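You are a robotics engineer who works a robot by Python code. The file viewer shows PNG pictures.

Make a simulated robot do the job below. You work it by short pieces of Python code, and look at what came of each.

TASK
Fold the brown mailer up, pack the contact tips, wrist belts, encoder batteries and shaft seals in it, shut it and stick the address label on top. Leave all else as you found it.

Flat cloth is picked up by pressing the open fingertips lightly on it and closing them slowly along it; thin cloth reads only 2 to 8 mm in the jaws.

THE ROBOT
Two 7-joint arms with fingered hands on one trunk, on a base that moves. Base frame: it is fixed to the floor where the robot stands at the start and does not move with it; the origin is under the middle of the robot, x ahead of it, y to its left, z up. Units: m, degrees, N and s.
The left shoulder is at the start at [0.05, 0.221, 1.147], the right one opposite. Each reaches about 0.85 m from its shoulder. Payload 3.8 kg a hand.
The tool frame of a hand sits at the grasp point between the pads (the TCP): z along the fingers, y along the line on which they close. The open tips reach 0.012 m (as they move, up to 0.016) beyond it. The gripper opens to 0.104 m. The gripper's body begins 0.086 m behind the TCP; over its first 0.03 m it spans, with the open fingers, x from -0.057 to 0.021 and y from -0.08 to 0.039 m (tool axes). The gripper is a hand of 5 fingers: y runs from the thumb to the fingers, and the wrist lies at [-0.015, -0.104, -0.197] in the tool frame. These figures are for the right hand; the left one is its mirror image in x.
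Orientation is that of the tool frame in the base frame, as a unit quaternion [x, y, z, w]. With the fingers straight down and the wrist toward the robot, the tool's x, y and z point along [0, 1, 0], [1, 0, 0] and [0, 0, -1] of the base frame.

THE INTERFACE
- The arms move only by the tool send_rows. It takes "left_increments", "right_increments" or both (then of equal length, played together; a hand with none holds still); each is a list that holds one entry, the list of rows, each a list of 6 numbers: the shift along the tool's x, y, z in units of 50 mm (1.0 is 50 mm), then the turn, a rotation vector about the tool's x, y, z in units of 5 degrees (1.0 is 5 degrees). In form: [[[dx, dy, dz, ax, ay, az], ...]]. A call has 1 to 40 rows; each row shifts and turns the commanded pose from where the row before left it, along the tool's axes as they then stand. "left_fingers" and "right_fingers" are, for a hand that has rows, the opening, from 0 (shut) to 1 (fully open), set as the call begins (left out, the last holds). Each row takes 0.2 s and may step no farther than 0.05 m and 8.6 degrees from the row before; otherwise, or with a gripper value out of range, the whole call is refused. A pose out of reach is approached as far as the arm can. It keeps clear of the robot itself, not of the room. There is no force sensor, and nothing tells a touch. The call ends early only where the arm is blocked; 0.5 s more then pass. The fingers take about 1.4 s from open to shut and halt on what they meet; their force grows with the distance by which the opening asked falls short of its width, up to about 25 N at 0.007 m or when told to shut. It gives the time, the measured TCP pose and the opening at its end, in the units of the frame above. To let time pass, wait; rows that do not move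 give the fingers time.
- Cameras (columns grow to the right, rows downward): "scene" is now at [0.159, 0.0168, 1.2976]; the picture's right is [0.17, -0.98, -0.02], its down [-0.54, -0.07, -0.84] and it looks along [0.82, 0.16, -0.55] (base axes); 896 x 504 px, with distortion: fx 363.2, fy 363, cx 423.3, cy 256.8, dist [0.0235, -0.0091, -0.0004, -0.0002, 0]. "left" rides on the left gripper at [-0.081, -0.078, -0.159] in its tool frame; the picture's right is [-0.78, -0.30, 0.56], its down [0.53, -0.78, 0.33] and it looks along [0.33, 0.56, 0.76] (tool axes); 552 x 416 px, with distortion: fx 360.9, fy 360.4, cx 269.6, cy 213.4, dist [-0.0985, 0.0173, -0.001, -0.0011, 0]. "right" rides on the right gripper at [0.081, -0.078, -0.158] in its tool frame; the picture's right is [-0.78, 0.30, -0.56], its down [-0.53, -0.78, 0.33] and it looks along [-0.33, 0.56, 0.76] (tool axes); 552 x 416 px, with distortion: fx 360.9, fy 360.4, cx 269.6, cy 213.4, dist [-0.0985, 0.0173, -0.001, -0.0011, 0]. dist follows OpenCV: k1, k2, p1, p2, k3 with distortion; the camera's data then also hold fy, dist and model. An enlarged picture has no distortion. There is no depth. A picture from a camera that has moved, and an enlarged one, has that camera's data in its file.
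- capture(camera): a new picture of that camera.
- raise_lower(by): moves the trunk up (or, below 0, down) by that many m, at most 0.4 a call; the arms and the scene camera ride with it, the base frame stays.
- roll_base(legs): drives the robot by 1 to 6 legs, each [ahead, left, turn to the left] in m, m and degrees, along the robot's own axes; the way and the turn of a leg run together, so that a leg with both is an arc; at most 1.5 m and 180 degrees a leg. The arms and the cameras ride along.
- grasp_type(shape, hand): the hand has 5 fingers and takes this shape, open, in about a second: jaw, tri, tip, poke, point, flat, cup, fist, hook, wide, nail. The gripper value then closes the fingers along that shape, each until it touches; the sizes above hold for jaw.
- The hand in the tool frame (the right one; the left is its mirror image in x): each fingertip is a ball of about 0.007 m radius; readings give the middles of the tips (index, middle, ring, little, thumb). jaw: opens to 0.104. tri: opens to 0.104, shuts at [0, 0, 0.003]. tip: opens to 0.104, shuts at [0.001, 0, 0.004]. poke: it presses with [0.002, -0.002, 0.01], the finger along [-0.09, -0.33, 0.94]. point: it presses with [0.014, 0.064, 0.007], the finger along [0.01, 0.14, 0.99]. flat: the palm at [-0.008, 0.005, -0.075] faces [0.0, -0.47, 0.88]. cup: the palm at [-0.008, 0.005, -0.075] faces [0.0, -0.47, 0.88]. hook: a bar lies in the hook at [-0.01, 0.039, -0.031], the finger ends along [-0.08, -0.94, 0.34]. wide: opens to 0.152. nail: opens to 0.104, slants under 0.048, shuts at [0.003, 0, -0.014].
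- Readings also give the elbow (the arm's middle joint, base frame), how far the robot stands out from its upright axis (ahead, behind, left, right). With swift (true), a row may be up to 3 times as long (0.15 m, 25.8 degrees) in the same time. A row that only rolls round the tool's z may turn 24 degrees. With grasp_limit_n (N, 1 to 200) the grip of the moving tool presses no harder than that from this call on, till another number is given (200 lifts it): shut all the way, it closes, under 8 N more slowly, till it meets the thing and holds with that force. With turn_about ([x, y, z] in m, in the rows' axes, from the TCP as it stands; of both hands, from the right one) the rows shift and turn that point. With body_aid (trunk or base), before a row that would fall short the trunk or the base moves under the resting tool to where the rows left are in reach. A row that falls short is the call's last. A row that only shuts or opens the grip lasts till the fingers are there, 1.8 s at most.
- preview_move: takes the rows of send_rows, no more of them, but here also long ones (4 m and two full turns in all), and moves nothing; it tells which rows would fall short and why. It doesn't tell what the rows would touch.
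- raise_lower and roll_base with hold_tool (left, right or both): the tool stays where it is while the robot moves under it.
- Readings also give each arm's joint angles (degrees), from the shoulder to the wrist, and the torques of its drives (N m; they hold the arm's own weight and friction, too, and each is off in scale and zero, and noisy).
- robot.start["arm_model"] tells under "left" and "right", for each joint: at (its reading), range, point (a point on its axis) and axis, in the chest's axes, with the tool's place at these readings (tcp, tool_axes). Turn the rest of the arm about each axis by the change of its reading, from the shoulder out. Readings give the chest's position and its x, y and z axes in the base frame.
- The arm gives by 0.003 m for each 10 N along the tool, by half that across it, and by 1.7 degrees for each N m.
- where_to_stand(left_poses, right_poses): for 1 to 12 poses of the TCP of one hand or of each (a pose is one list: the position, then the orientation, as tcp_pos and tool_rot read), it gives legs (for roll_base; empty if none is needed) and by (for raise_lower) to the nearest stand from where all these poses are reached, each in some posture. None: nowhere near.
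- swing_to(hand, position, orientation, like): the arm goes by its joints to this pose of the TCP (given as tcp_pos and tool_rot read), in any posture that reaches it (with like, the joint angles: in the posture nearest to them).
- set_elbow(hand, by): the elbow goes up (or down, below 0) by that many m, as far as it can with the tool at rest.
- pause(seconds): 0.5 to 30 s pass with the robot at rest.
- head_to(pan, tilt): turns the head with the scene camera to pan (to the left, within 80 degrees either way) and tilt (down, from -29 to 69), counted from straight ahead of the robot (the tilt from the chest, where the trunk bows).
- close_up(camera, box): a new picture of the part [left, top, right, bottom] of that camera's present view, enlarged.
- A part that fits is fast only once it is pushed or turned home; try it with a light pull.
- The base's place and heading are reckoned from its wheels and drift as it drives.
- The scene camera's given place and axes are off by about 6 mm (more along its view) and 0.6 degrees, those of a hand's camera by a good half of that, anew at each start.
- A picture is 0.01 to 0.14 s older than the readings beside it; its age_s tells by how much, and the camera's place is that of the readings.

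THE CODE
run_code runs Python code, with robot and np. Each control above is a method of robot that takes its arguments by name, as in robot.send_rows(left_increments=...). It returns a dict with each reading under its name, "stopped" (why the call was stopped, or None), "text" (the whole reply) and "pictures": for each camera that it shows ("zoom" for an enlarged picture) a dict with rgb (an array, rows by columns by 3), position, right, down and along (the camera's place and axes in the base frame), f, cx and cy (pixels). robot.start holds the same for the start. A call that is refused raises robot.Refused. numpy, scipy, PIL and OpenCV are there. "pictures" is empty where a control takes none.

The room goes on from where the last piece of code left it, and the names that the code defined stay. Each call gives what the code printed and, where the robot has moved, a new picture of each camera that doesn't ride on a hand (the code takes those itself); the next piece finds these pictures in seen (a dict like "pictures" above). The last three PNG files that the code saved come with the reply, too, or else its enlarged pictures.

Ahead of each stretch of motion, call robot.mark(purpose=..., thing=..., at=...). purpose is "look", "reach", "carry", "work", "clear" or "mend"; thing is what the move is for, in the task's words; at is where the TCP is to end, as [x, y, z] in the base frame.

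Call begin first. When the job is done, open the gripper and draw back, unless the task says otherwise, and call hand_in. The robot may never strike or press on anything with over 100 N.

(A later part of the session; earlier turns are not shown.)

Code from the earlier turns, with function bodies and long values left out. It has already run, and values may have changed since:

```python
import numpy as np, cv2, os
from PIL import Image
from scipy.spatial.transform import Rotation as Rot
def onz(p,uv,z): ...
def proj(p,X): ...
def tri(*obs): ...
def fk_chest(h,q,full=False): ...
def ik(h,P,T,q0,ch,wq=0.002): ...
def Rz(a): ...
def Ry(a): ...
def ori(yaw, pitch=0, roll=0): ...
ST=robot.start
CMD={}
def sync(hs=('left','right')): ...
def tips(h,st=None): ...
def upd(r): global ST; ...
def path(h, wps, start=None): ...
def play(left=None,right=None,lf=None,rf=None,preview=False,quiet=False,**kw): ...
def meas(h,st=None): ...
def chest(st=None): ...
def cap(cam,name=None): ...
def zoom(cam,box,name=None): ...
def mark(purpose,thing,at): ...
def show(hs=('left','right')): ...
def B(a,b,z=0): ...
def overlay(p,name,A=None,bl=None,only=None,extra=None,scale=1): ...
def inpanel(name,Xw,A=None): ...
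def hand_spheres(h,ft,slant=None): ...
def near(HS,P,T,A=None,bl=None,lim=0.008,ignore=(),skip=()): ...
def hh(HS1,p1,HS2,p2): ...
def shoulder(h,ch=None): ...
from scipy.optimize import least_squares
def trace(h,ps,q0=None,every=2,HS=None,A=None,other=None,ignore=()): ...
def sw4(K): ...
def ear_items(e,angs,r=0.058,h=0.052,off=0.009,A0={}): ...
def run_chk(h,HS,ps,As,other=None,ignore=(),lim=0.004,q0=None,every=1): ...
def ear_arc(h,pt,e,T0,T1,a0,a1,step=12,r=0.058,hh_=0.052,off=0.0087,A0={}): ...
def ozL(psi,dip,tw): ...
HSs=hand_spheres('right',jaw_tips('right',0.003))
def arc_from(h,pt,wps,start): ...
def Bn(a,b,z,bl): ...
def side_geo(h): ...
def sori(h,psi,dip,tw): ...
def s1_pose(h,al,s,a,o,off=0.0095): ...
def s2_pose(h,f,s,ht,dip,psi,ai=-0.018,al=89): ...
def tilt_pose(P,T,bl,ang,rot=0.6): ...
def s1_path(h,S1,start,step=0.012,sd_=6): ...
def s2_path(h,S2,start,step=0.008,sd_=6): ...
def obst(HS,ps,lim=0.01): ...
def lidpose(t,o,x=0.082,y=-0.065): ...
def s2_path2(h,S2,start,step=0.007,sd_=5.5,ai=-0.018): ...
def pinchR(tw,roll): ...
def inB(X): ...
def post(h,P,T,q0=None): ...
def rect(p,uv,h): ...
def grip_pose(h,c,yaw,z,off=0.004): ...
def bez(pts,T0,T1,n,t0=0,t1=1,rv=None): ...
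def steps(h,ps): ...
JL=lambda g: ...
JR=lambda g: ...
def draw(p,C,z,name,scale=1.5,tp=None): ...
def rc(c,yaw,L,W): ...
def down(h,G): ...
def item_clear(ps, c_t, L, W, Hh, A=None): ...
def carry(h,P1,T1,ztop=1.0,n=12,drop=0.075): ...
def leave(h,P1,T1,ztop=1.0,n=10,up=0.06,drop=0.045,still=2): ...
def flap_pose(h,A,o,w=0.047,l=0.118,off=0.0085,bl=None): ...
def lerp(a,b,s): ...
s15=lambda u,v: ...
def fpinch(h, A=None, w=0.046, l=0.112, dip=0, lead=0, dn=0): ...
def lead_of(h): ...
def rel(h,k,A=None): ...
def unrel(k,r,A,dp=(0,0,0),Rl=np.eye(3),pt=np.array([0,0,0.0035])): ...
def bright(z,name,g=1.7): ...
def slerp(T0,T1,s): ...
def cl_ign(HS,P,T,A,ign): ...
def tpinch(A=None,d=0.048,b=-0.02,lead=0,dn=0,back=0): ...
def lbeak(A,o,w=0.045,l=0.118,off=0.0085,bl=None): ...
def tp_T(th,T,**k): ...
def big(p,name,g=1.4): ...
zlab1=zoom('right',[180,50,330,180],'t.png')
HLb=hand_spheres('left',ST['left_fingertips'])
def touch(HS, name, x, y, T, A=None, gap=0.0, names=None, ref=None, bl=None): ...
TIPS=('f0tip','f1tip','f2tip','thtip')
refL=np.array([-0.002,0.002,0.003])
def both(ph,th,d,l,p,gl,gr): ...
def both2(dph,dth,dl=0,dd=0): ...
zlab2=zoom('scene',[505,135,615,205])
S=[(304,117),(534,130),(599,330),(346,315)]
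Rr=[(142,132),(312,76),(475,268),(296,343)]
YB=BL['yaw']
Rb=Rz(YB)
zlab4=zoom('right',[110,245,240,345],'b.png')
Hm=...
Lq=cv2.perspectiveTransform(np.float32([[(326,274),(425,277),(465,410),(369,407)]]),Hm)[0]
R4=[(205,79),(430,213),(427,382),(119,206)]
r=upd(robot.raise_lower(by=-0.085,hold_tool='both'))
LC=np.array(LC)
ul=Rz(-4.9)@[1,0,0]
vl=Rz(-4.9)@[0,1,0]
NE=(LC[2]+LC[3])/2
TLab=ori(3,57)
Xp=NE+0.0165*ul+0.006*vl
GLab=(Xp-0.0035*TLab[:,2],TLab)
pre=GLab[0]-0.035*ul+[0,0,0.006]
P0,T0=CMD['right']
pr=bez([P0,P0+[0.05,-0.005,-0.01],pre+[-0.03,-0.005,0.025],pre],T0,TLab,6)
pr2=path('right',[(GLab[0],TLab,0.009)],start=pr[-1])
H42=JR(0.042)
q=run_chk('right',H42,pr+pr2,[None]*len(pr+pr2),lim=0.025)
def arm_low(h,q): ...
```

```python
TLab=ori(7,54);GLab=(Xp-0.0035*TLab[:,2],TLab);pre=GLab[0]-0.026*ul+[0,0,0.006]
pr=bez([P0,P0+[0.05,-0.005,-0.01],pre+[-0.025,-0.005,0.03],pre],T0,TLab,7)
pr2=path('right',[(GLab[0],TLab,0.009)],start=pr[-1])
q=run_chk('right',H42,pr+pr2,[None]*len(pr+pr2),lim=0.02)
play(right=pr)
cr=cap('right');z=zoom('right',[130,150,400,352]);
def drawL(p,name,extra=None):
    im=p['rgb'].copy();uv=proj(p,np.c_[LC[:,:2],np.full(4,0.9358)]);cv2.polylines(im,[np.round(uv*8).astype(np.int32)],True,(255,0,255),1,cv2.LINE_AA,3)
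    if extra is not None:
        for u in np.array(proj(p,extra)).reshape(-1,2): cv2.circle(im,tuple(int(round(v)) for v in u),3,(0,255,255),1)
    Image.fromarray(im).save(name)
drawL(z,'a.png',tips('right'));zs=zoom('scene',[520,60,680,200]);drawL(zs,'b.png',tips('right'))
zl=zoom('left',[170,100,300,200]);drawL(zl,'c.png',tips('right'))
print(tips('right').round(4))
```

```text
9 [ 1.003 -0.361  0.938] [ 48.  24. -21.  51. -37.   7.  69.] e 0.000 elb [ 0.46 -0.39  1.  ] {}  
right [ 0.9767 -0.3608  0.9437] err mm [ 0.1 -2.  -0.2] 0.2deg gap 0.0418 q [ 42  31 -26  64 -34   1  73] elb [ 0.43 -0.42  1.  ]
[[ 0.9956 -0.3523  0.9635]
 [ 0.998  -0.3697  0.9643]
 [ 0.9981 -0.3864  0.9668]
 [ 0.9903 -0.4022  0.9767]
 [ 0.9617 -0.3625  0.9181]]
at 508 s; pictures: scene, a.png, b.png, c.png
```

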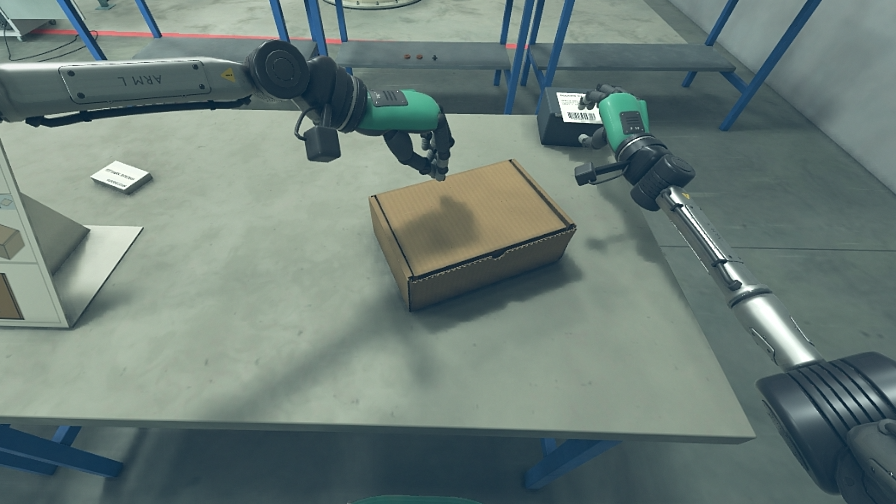

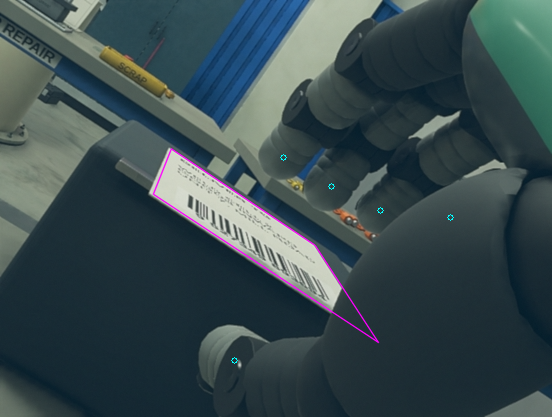

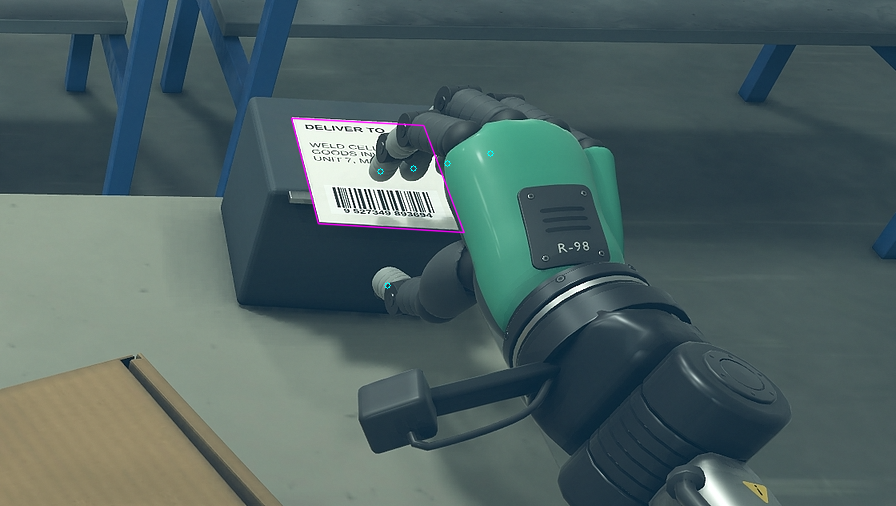

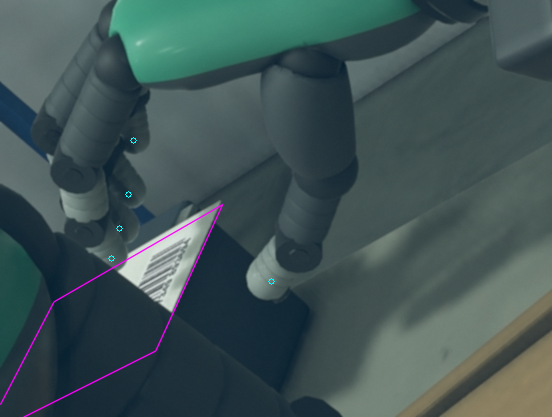

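```python
GLab=(GLab[0]+0.0015*ul+[0,0.001,0],TLab)
play(right=path('right',[(GLab[0],TLab,0.009)]),quiet=True)
play(right=[GLab],rf=0,grasp_limit_n=10,quiet=True);play(right=[GLab],rf=0)
print(np.round(ST['right_fingertips'],4),tips('right').round(4))
z=zoom('right',[130,150,400,352]);drawL(z,'a.png',tips('right'));zs=zoom('scene',[520,60,680,200]);drawL(zs,'b.png',tips('right'))
```

```text
right [ 1.0036 -0.3618  0.9406] err mm [-0.4 -1.5  2.7] 0.6deg gap 0.002 q [ 48  24 -21  51 -36   8  67] elb [ 0.46 -0.39  1.  ]
[[ 0.006   0.0073  0.0038]
 [-0.0113  0.0087  0.0042]
 [-0.0284  0.005  -0.0014]
 [-0.042   0.005  -0.0121]
 [-0.0004 -0.0089  0.003 ]] [[ 1.0102 -0.3549  0.9443]
 [ 1.0134 -0.3719  0.9453]
 [ 1.0089 -0.3897  0.9456]
 [ 1.0019 -0.4043  0.9518]
 [ 1.001  -0.3625  0.9316]]
at 511 s; pictures: scene, a.png, b.png
```

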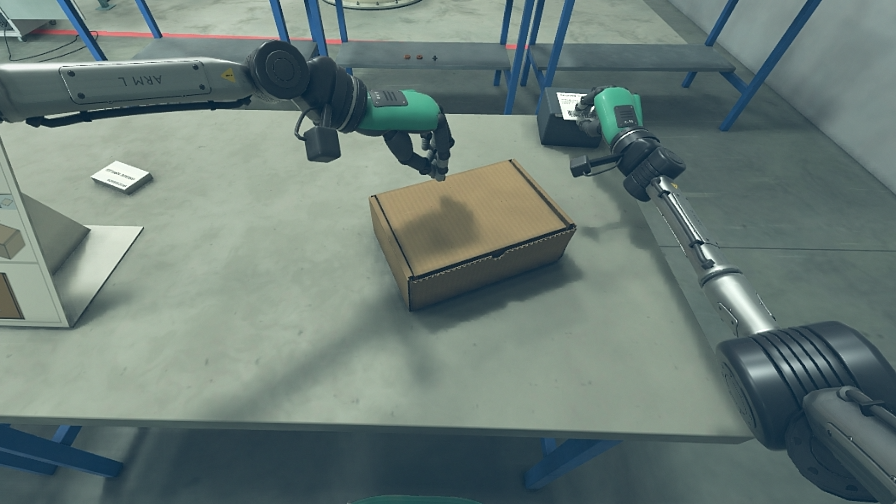

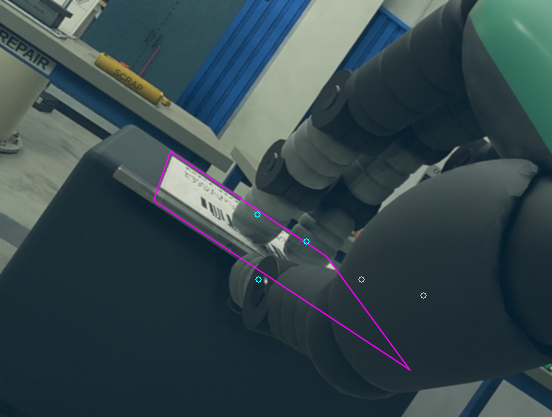

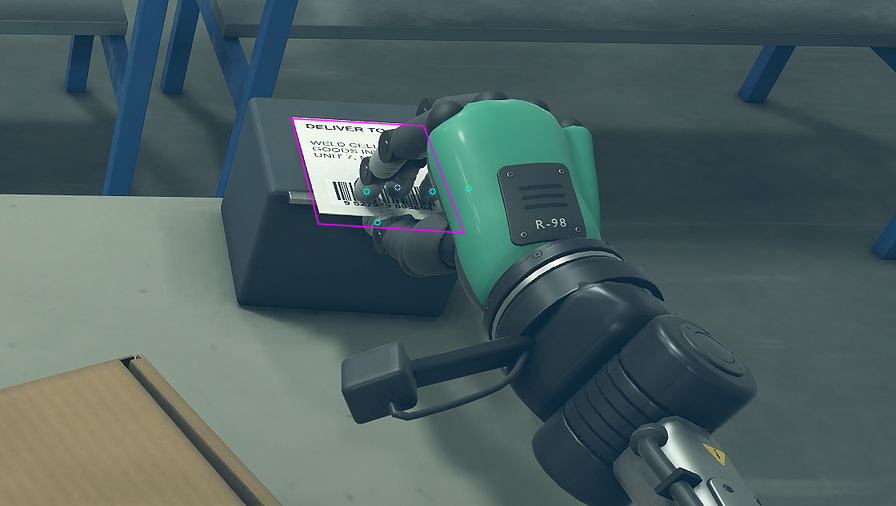

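```python
P,T=CMD['right']
mark('carry','address label',B(-0.04,-0.02,0.10))
play(right=path('right',[(P+[0,0,0.012]+0.001*ul,T,0.004),(P+[0,0,0.036]+0.004*ul,T,0.006)]))
print(np.round(ST['right_fingertips'],4))
z=zoom('right',[100,150,400,376]);drawL(z,'a.png',tips('right'));zs=zoom('scene',[520,40,680,180]);drawL(zs,'b.png',tips('right'));zl=zoom('left',[150,90,290,195]);drawL(zl,'c.png',tips('right'))
```

```text
right [ 1.0079 -0.3602  0.973 ] err mm [-0.1  0.4 -0.9] 0.2deg gap 0.0013 q [ 52  30 -32  56 -32   2  75] elb [ 0.46 -0.42  1.03]
[[ 0.0059  0.006   0.0026]
 [-0.0103  0.0049  0.0028]
 [-0.0279  0.0032 -0.0009]
 [-0.0423  0.0047 -0.0124]
 [ 0.0002 -0.0058  0.0021]]
at 513 s; pictures: scene, a.png, b.png, c.png
```

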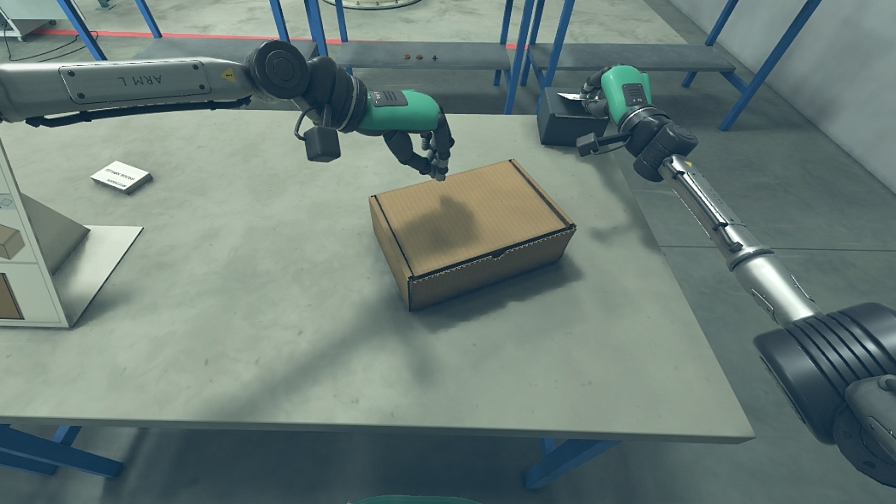

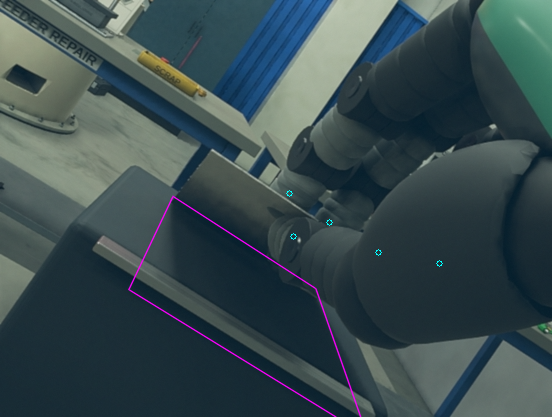

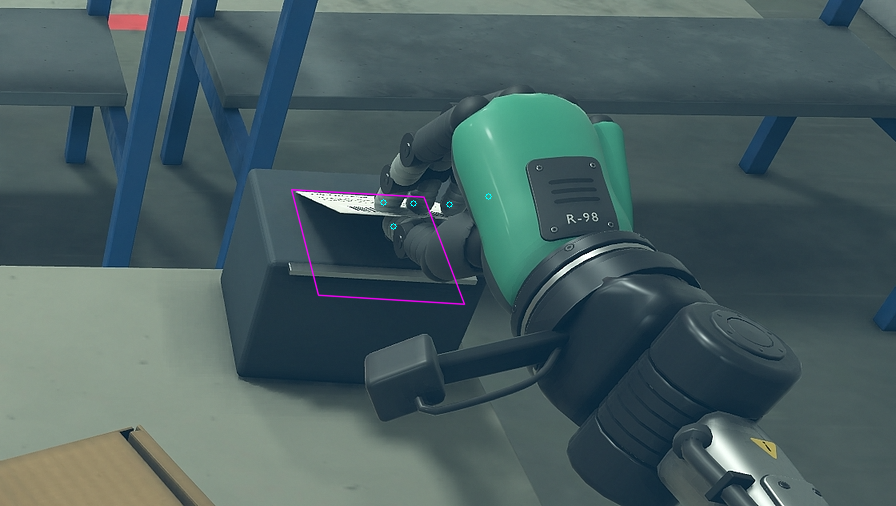

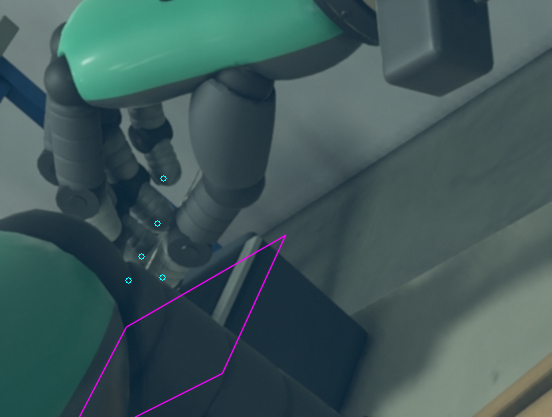

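```python
P,T=CMD['right']
play(right=path('right',[(P+[0.003,0,0.02],T,0.007),(P+[-0.002,0,0.045],T,0.0125),(P+[-0.025,0.005,0.075],T,0.02)]))
print(np.round(ST['right_fingertips'],4))
z=zoom('right',[100,150,400,376],'a.png');zs=zoom('scene',[530,0,690,140],'b.png');zl=zoom('left',[100,20,340,200],'c.png')
```

```text
right [ 0.9846 -0.3559  1.0483] err mm [ 1.5 -0.3 -0.6] 0.1deg gap 0.0026 q [ 63  47 -56  74 -19 -12  85] elb [ 0.45 -0.48  1.08]
[[ 0.0055  0.0054  0.0032]
 [-0.0103  0.0045  0.0024]
 [-0.0266  0.0024 -0.0022]
 [-0.0423  0.0047 -0.0124]
 [ 0.0001 -0.0054  0.0021]]
at 516 s; pictures: scene, a.png, b.png, c.png
```

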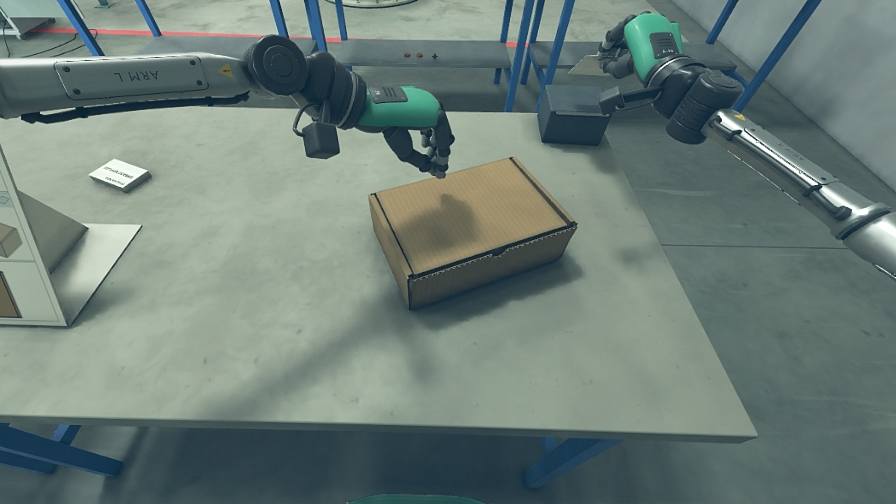

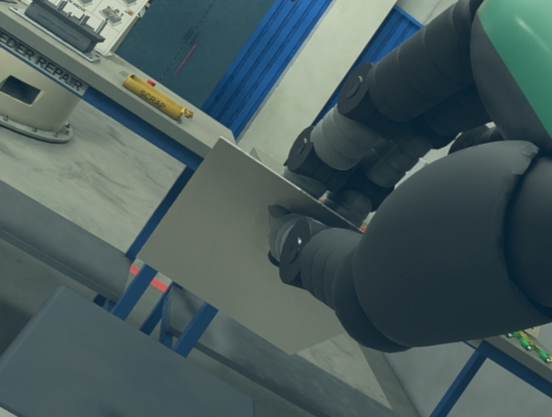

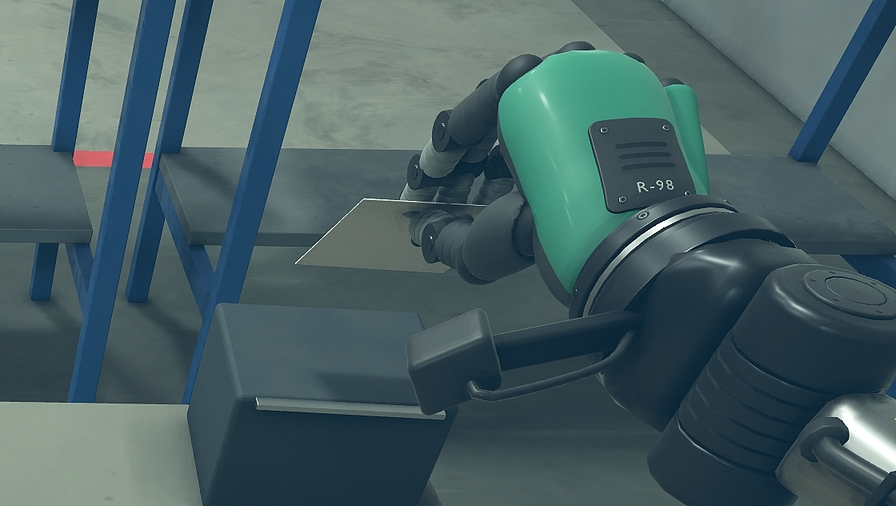

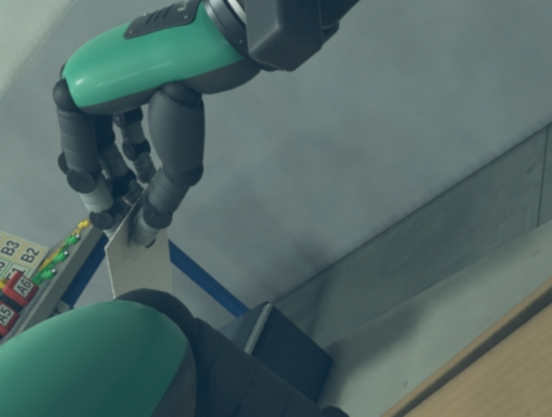

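```python
LW,LLn=0.076,0.1143
LCn=np.array([[LLn,LW/2,0],[LLn,-LW/2,0],[0,-LW/2,0],[0,LW/2,0]]) # far-left, far-right, near-right, near-left ; x along the label, z = printed side
def fitlab(obs,x0):
    def f(x):
        R=Rot.from_rotvec(x[3:]).as_matrix();return np.concatenate([(proj(p,x[:3]+R@LCn[i])-np.array(uv))*w for p,i,uv,w in obs])
    s=least_squares(f,x0,loss='soft_l1',f_scale=2);print('res',np.linalg.norm(s.fun.reshape(-1,2),axis=1).round(1));return s.x[:3],Rot.from_rotvec(s.x[3:]).as_matrix()
Pm_,Tm_=meas('right')
obs=[(z,3,(222,138),1),(z,0,(138,256),1),(z,1,(293,354),1),(zs,3,(364,199),0.5),(zs,0,(296,263),0.5),(zl,3,(105,248),0.7)]
Lp,LR=fitlab(obs,np.r_[Pm_-0.013*Tm_[:,2],Rot.from_matrix(Rz(-5)@Ry(35)).as_rotvec()])
Lt=Tm_.T@(Lp-Pm_);LRt=Tm_.T@LR
print('near-edge centre in tool',Lt.round(4),'\naxes in tool\n',LRt.round(3),'\nworld zyx',Rot.from_matrix(LR).as_euler('ZYX',degrees=True).round(1))
print([ (LR.T@(x-Lp)).round(4) for x in tips('right')])
def drawL2(p,name,Lp,LR):
    im=p['rgb'].copy();uv=proj(p,Lp+LCn@LR.T);cv2.polylines(im,[np.round(uv*8).astype(np.int32)],True,(255,0,255),1,cv2.LINE_AA,3);Image.fromarray(im).save(name)
drawL2(z,'a.png',Lp,LR);drawL2(zs,'b.png',Lp,LR);drawL2(zl,'c.png',Lp,LR)
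```

```text
res [1.7 2.  1.1 3.3 2.9 3.3]
near-edge centre in tool [-0.0017 -0.0025 -0.016 ] 
axes in tool
 [[-0.2    0.969 -0.148]
 [-0.039  0.143  0.989]
 [ 0.979  0.204  0.009]] 
world zyx [-7.6 37.5 -0.2]
[array([0.017 , 0.012 , 0.0069]), array([ 0.0194, -0.0036,  0.0083]), array([ 0.0182, -0.0206,  0.0086]), array([ 0.0113, -0.0375,  0.0131]), array([ 0.0174,  0.005 , -0.003 ])]
at 516 s; pictures: a.png, b.png, c.png
```

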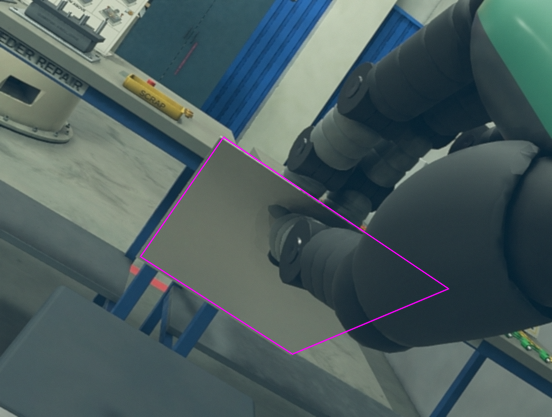

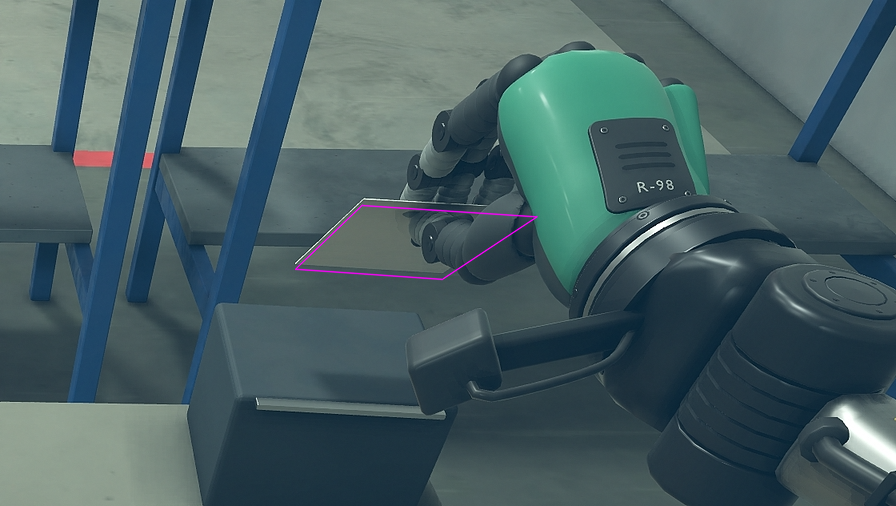

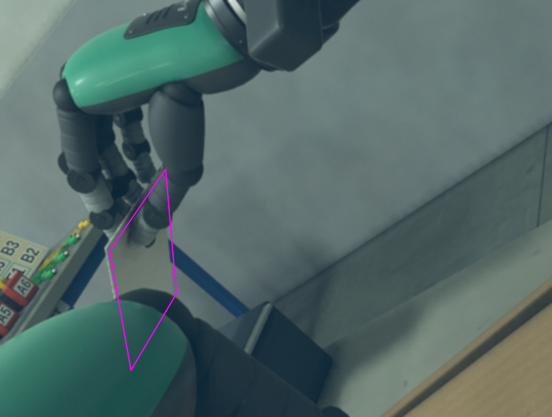

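```python
ZL=0.9415
FE=B(0.0572,-0.020,0);FE[2]=ZL
def lab_pose(dip,up=0,da=0,db=0,dyaw=0):
    R=Rz(YB+dyaw)@Ry(dip);p=FE+Rb@[da,db,up]-R@[LLn,0,0];T=R@LRt.T;return p-T@Lt,T
GH=lab_pose(31,0.012)
P0,T0=CMD['right']
pr=bez([P0,P0+[-0.09,0.02,0.02],GH[0]+[0.01,-0.05,0.07],GH[0]],T0,GH[1],12,0,0.9)
HRl=hand_spheres('right',ST['right_fingertips'])
print(steps('right',pr),GH[0].round(3));q=run_chk('right',HRl,pr,[None]*len(pr),lim=0.012,other=(HLb,CMD['left']));trace('right',pr,every=4)
g=np.array([[x,y,0] for x in np.linspace(0,LLn,6) for y in np.linspace(-LW/2,LW/2,4)])@LRt.T+Lt
WLs=CMD['left'][0]+HLb[1]@CMD['left'][1].T
print('label min z',[round(float((P+g@T.T)[:,2].min()),3) for P,T in pr])
print('label-left',min((np.linalg.norm((P+g@T.T)[:,None]-WLs[None],axis=2)-HLb[2]).min() for P,T in pr).round(3))
```

```text
(np.float64(0.034), np.float64(2.9)) [ 0.719 -0.153  1.007]
11 [ 0.719 -0.153  1.007] [  8.  52. -25. 125. -46.  -4.  91.] e 0.000 elb [ 0.29 -0.5   0.99] {} ('f0tip', 'f0', 46) 
3 [ 0.877 -0.305  1.062] [ 45.  62. -44. 102. -23. -12.  91.] e 0.000 elb [ 0.37 -0.53  1.08]   
7 [ 0.772 -0.223  1.053] [ 21.  64. -28. 122. -35. -11.  97.] e 0.000 elb [ 0.32 -0.54  1.06]   
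11 [ 0.719 -0.153  1.007] [  8.  52. -25. 125. -46.  -4.  91.] e 0.000 elb [ 0.29 -0.5   0.99]   
label min z [0.992, 0.997, 1.001, 1.003, 1.005, 1.004, 1.002, 0.997, 0.991, 0.982, 0.969, 0.954]
label-left 0.027
at 516 s; pictures: none, as the robot has not moved
```

```python
mark('carry','address label',lab_pose(12)[0])
play(right=pr)
Pm_,Tm_=meas('right');Lp=Pm_+Tm_@Lt;LR=Tm_@LRt
z=zoom('right',[40,150,400,416]);zs=zoom('scene',[360,130,600,320]);zl=zoom('left',[230,100,552,416])
TG=np.array([B(sa*0.0572,-0.02+sb*0.038,0.0808+sa*0.002) for sa,sb in((1,1),(1,-1),(-1,-1),(-1,1))])
def drawL3(p,name):
    overlay(p,name,only=['lid']);im=np.array(Image.open(name))
    for Q,c in((Lp+LCn@LR.T,(255,0,255)),(TG,(0,255,0))): cv2.polylines(im,[np.round(proj(p,Q)*8).astype(np.int32)],True,c,1,cv2.LINE_AA,3)
    Image.fromarray(im).save(name)
drawL3(z,'a.png');drawL3(zs,'b.png');drawL3(zl,'c.png')
```

```text
right [ 0.7203 -0.154   1.0057] err mm [ 0.8 -1.3 -0.9] 0.1deg gap 0.0019 q [  8  51 -24 125 -42  -3  87] elb [ 0.29 -0.5   0.99]
at 519 s; pictures: scene, a.png, b.png, c.png
```

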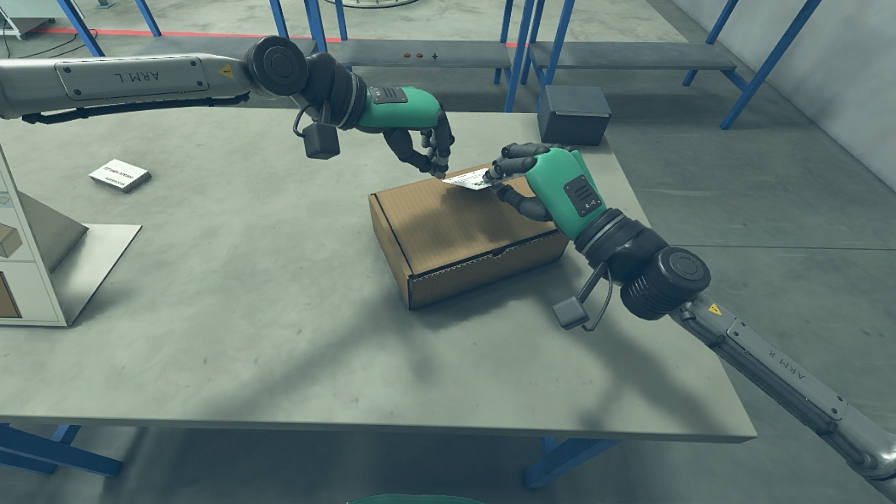

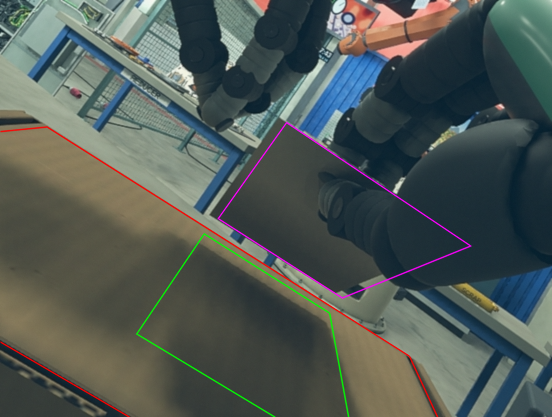

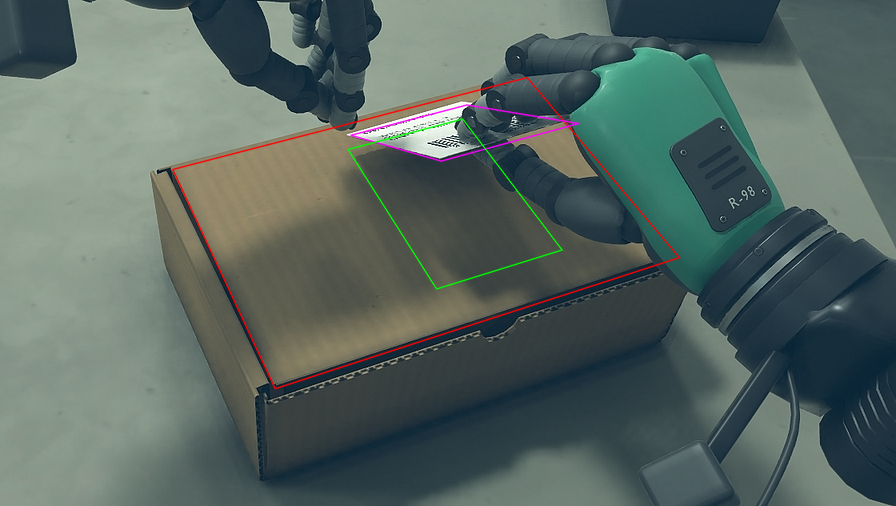

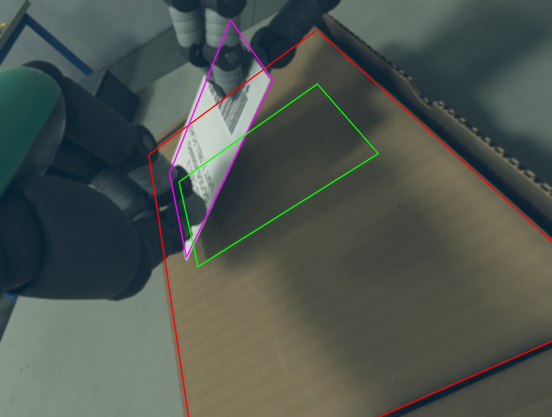

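```python
pc=Lt+LRt@[0.018,0,0]
def lab2(h,dip,chord=0.0955):
    R=Rz(YB)@Ry(dip);T=R@LRt.T;X=FE+Rb@[-np.sqrt(chord**2-h**2),0,h];return X-T@pc,T
pr=[lab_pose(31,0.007),lab_pose(31,0.002)]+[lab2(h,d,c) for h,d,c in ((0.047,31.5,0.0963),(0.041,33,0.0962),(0.035,34.5,0.096),(0.029,36,0.0957),(0.024,37.5,0.0953),(0.020,39,0.095))]
print(steps('right',pr));run_chk('right',HRl,pr,[None]*len(pr),lim=0.008)
def lidpt(a,b): 
    return inpanel('lid',B(a,b,0.081))[:2]
TLp=Rb@ozL(88,72,-5)
Gk=touch(HLb,'lid',*lidpt(0.036,-0.018),TLp,names=TIPS,ref=refL,gap=0.0)
print(Gk[0].round(4),near(HLb,*Gk,lim=0.006),hh(HLb,Gk,HRl,pr[-1]));trace('left',[Gk])
PL0,TL0=CMD['left']
pl=[CMD['left']]*4+bez([PL0,PL0+Rb@[0.012,-0.02,0],Gk[0]+[0,0,0.045],Gk[0]+[0,0,0.016]],TL0,TLp,5)
print(steps('left',pl),[hh(HLb,pl[i],HRl,pr[min(i,len(pr)-1)])[2] for i in range(len(pl))],[round(float(p[0][2]),3) for p in pl])
```

```text
(np.float64(0.007), np.float64(1.5))
7 [ 0.71  -0.157  0.965] [ 12.  58. -33. 125. -37.  -8.  88.] e 0.000 elb [ 0.3  -0.52  1.02] {}  
[ 0.7788 -0.1279  0.951 ] {'f0tip-lid': 0, 'f1tip-lid': 0, 'f2tip-lid': 3, 'thtip-lid': 0} ('f0', 'f2', 39)
0 [ 0.779 -0.128  0.951] [  97.   28. -105.   85.  -61.   24.  147.] e 0.000 elb [0.53 0.27 1.18]   card 0.250
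(np.float64(0.017), np.float64(0.5)) [47, 48, 49, 52, 50, 49, 48, 45, 43] [1.004, 1.004, 1.004, 1.004, 1.003, 0.999, 0.993, 0.982, 0.967]
at 519 s; pictures: none, as the robot has not moved
```

```python
pl=[CMD['left']]+pl
play(left=pl,right=pr)
print(tips('right').round(4))
Pm_,Tm_=meas('right');Lp=Pm_+Tm_@Lt;LR=Tm_@LRt
z=zoom('right',[40,150,400,416]);zs=zoom('scene',[360,130,600,320]);zl=zoom('left',[200,100,552,416])
def drawL4(p,name):
    im=p['rgb'].copy();cv2.polylines(im,[np.round(proj(p,TG)*8).astype(np.int32)],True,(0,255,0),1,cv2.LINE_AA,3);Image.fromarray(im).save(name)
drawL4(z,'a.png');drawL4(zs,'b.png');drawL4(zl,'c.png')
```

```text
left [ 0.7795 -0.1281  0.9663] err mm [ 0.7 -0.2 -0.7] 0.3deg gap 0.0001 q [  99   28 -105   85  -60   25  147] elb [0.53 0.27 1.19]
right [ 0.7108 -0.1576  0.965 ] err mm [ 0.4 -1.  -0.1] 0.4deg gap 0.0019 q [ 12  59 -32 125 -42  -8  93] elb [ 0.3  -0.53  1.02]
[[ 0.712  -0.1497  0.9674]
 [ 0.7213 -0.1625  0.9682]
 [ 0.7268 -0.1788  0.9679]
 [ 0.7311 -0.1955  0.9758]
 [ 0.7091 -0.1594  0.958 ]]
at 522 s; pictures: scene, a.png, b.png, c.png
```

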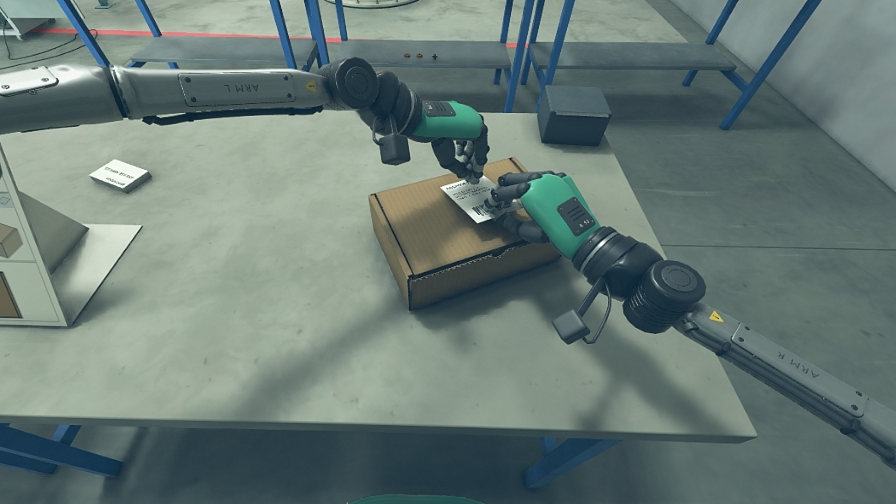

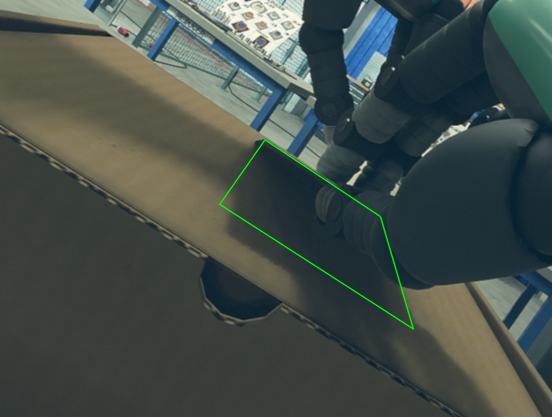

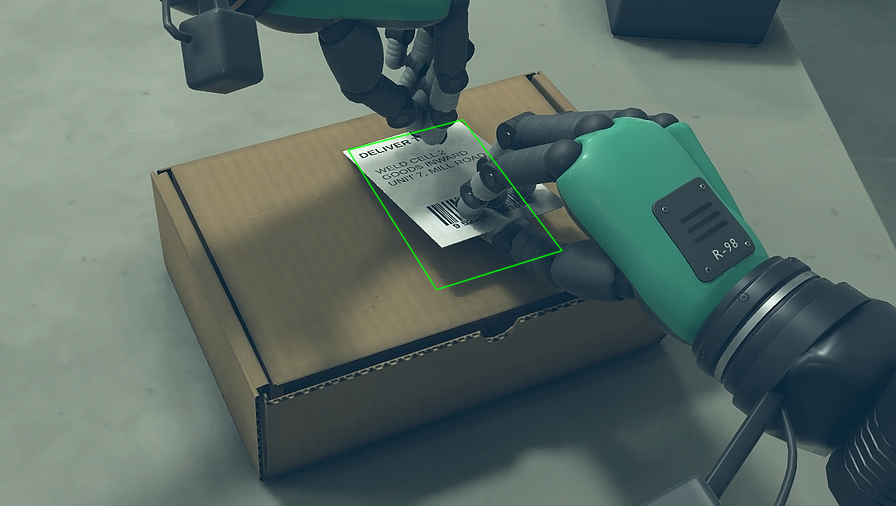

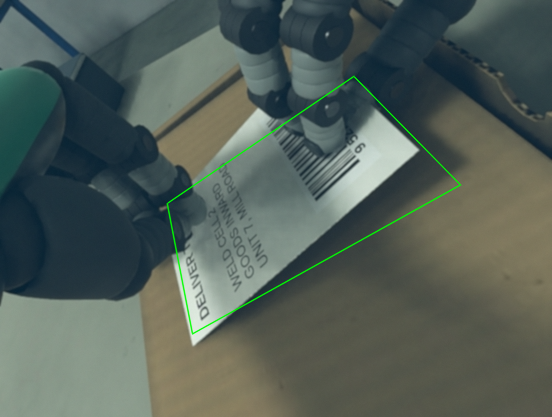

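```python
mark('work','address label',Gk[0]+[0,0,-0.003])
play(left=path('left',[(Gk[0]+[0,0,0.003],TLp,0.007),(Gk[0]+[0,0,-0.003],TLp,0.003)]));print(tips('left').round(4))
P,T=CMD['right']
pr=[(P+[0,0,0.001],T),(P+[0,0,0.002],T)]+path('right',[(P+Rb@[-0.024,0,0.004],T,0.008),(P+Rb@[-0.05,-0.01,0.02],T,0.016)],start=(P+[0,0,0.002],T))
run_chk('right',JR(0.014),pr,[None]*len(pr),lim=0.005)
mark('clear','address label',pr[-1][0])
play(right=pr,rf=0.014/0.104)
z=zoom('right',[40,150,400,416]);zs=zoom('scene',[360,130,600,320]);zl=zoom('left',[200,100,552,416])
drawL4(z,'a.png');drawL4(zs,'b.png');drawL4(zl,'c.png')
```

```text
left [ 0.7791 -0.1289  0.9576] err mm [ 0.2 -1.   9.6] 0.8deg gap 0.0001 q [  97   28 -104   84  -60   25  146] elb [0.53 0.27 1.18]
[[ 0.7739 -0.1366  0.9553]
 [ 0.7909 -0.1278  0.9563]
 [ 0.8056 -0.1217  0.9593]
 [ 0.8193 -0.1161  0.9713]
 [ 0.7796 -0.1313  0.9576]]
0 [ 0.71  -0.157  0.966] [ 14.  59. -34. 125. -41.  -9.  93.] e 0.000 elb [ 0.3  -0.52  1.03] {'thip-lid': 5}  
5 [ 0.688 -0.166  0.969] [  4.  61. -26. 129. -43.  -8.  94.] e 0.000 elb [ 0.28 -0.53  1.03] {'thip-F': 5}  
8 [ 0.668 -0.185  0.985] [ -9.  64. -13. 134. -44.  -6.  97.] e 0.000 elb [ 0.25 -0.54  1.05] {}  
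right [ 0.6684 -0.1862  0.9837] err mm [ 0.  -0.7 -1.4] 0.2deg gap 0.0154 q [-10  63 -11 134 -44  -5  96] elb [ 0.25 -0.54  1.04]
at 527 s; pictures: scene, a.png, b.png, c.png
```

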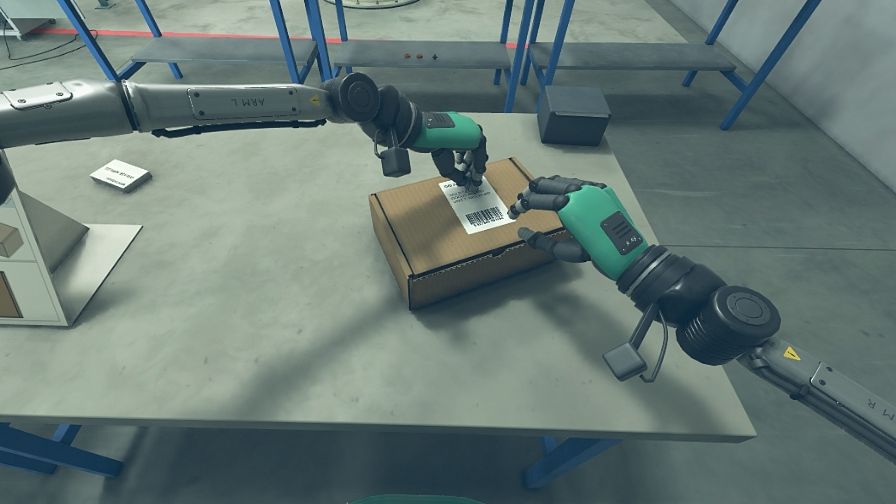

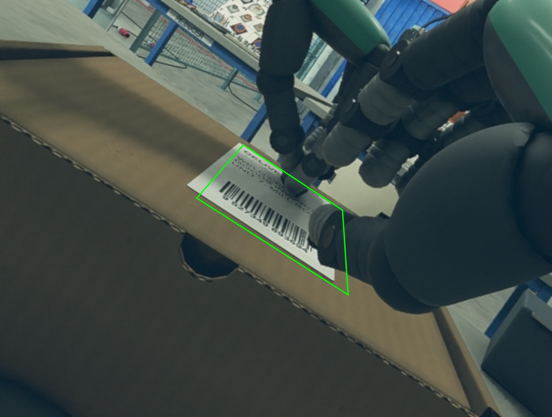

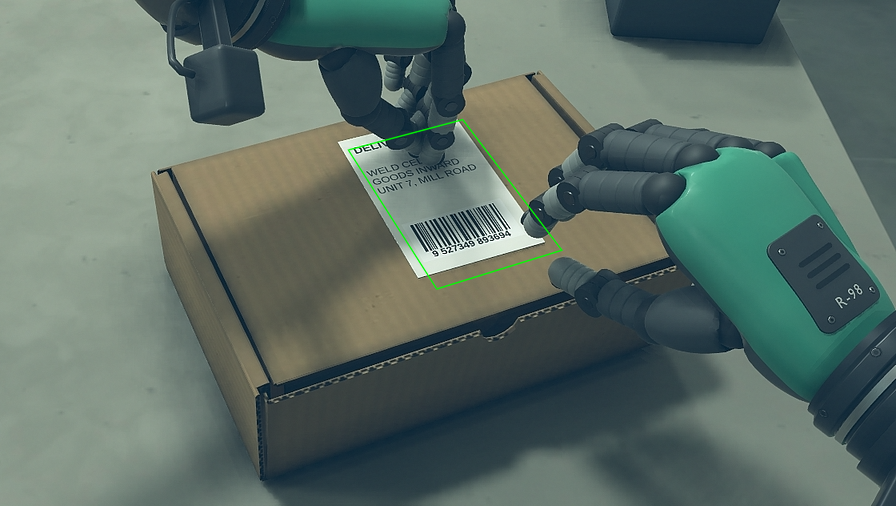

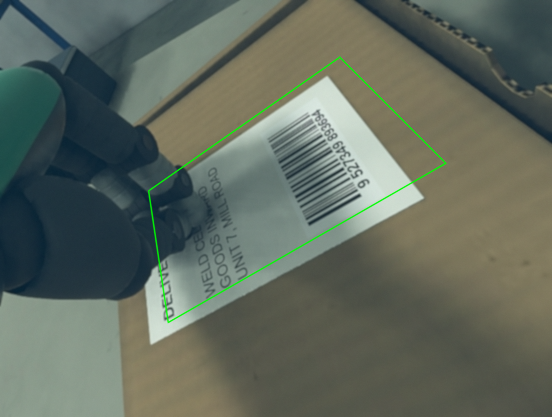

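```python
upd(robot.pause(seconds=0.5));show(['left']);print(tips('left').round(4))
zs2=zoom('scene',[360,130,600,320],'b.png')
lidc=np.float32([(171,168),(531,74),(679,258),(274,383)])
zl2=zoom('left',[200,100,552,416],'c.png')
print('scene',inB(onz(zs,[(338,140),(457,118),(545,242),(417,277)],0.9408)).round(4))
print('scene lid',inB(onz(zs,[(171,168),(531,74),(274,383)],0.9408)).round(4))
print('left',inB(onz(zl,[(151,343),(329,76),(424,198)],0.9405)).round(4))
```

```text
left [ 0.7791 -0.1277  0.9515] err mm [0.2 0.2 3.5] 0.3deg gap 0.0001 q [  97   28 -105   84  -60   24  146] elb [0.53 0.27 1.18]
[[ 0.7738 -0.1361  0.949 ]
 [ 0.7894 -0.1251  0.9502]
 [ 0.8056 -0.1206  0.9533]
 [ 0.8194 -0.1152  0.9654]
 [ 0.7796 -0.1301  0.9514]]
scene [[ 0.0694  0.0189  0.0808]
 [ 0.0615 -0.057   0.0808]
 [-0.0504 -0.0514  0.0808]
 [-0.0477  0.0247  0.0808]]
scene lid [[ 0.0823  0.119   0.0808]
 [ 0.0835 -0.1221  0.0808]
 [-0.0841  0.1194  0.0808]]
left [[ 0.0686  0.0207  0.0805]
 [-0.0483 -0.0491  0.0805]
 [-0.0453  0.026   0.0805]]
at 527 s; pictures: scene, b.png, c.png
```

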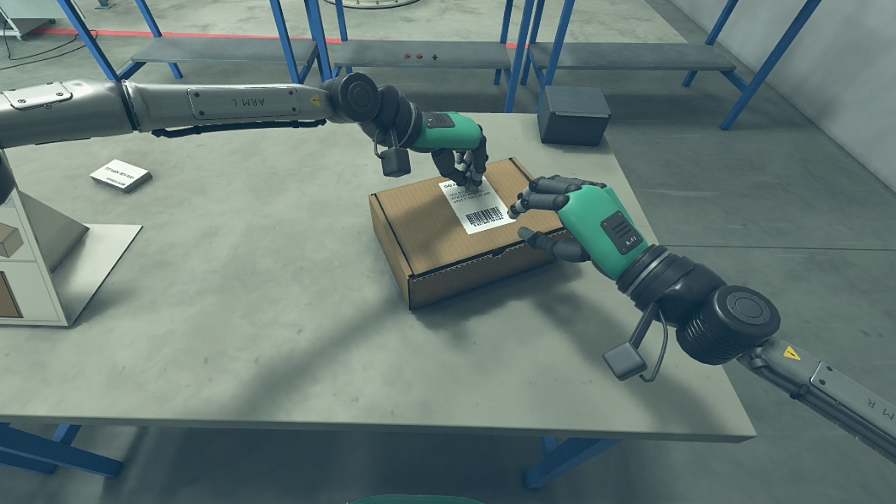

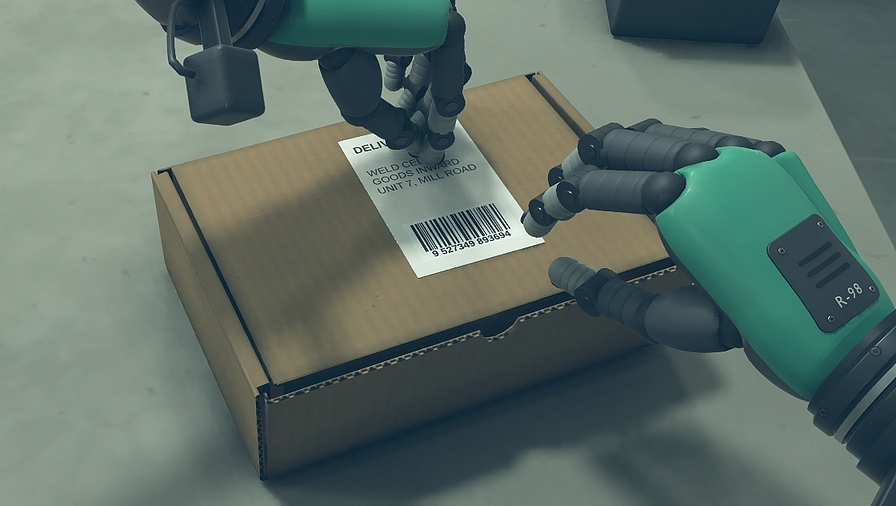

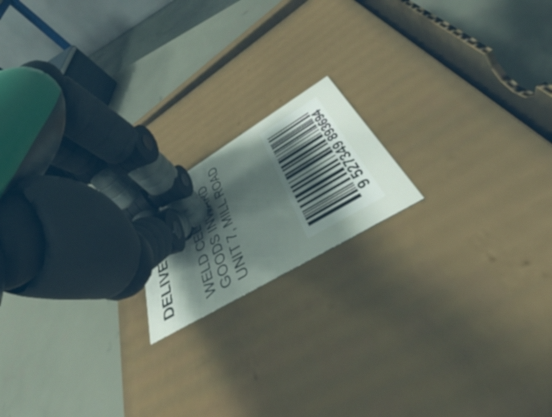

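```python
P,T=CMD['left']
mark('work','address label',P+Rb@[-0.010,-0.004,0])
play(left=path('left',[(P+Rb@[-0.010,-0.004,0.0005],T,0.003)]));print(tips('left').round(4))
zs2=zoom('scene',[360,130,600,320],'b.png');zl2=zoom('left',[200,100,552,416],'c.png')
```

```text
left [ 0.7742 -0.134   0.9518] err mm [3.  1.5 3.3] 0.2deg gap 0.0001 q [  98   28 -106   86  -62   23  148] elb [0.53 0.27 1.19]
[[ 0.769  -0.1425  0.9493]
 [ 0.7845 -0.1314  0.9505]
 [ 0.8008 -0.1269  0.9537]
 [ 0.8145 -0.1215  0.9658]
 [ 0.7748 -0.1364  0.9517]]
at 528 s; pictures: scene, b.png, c.png
```

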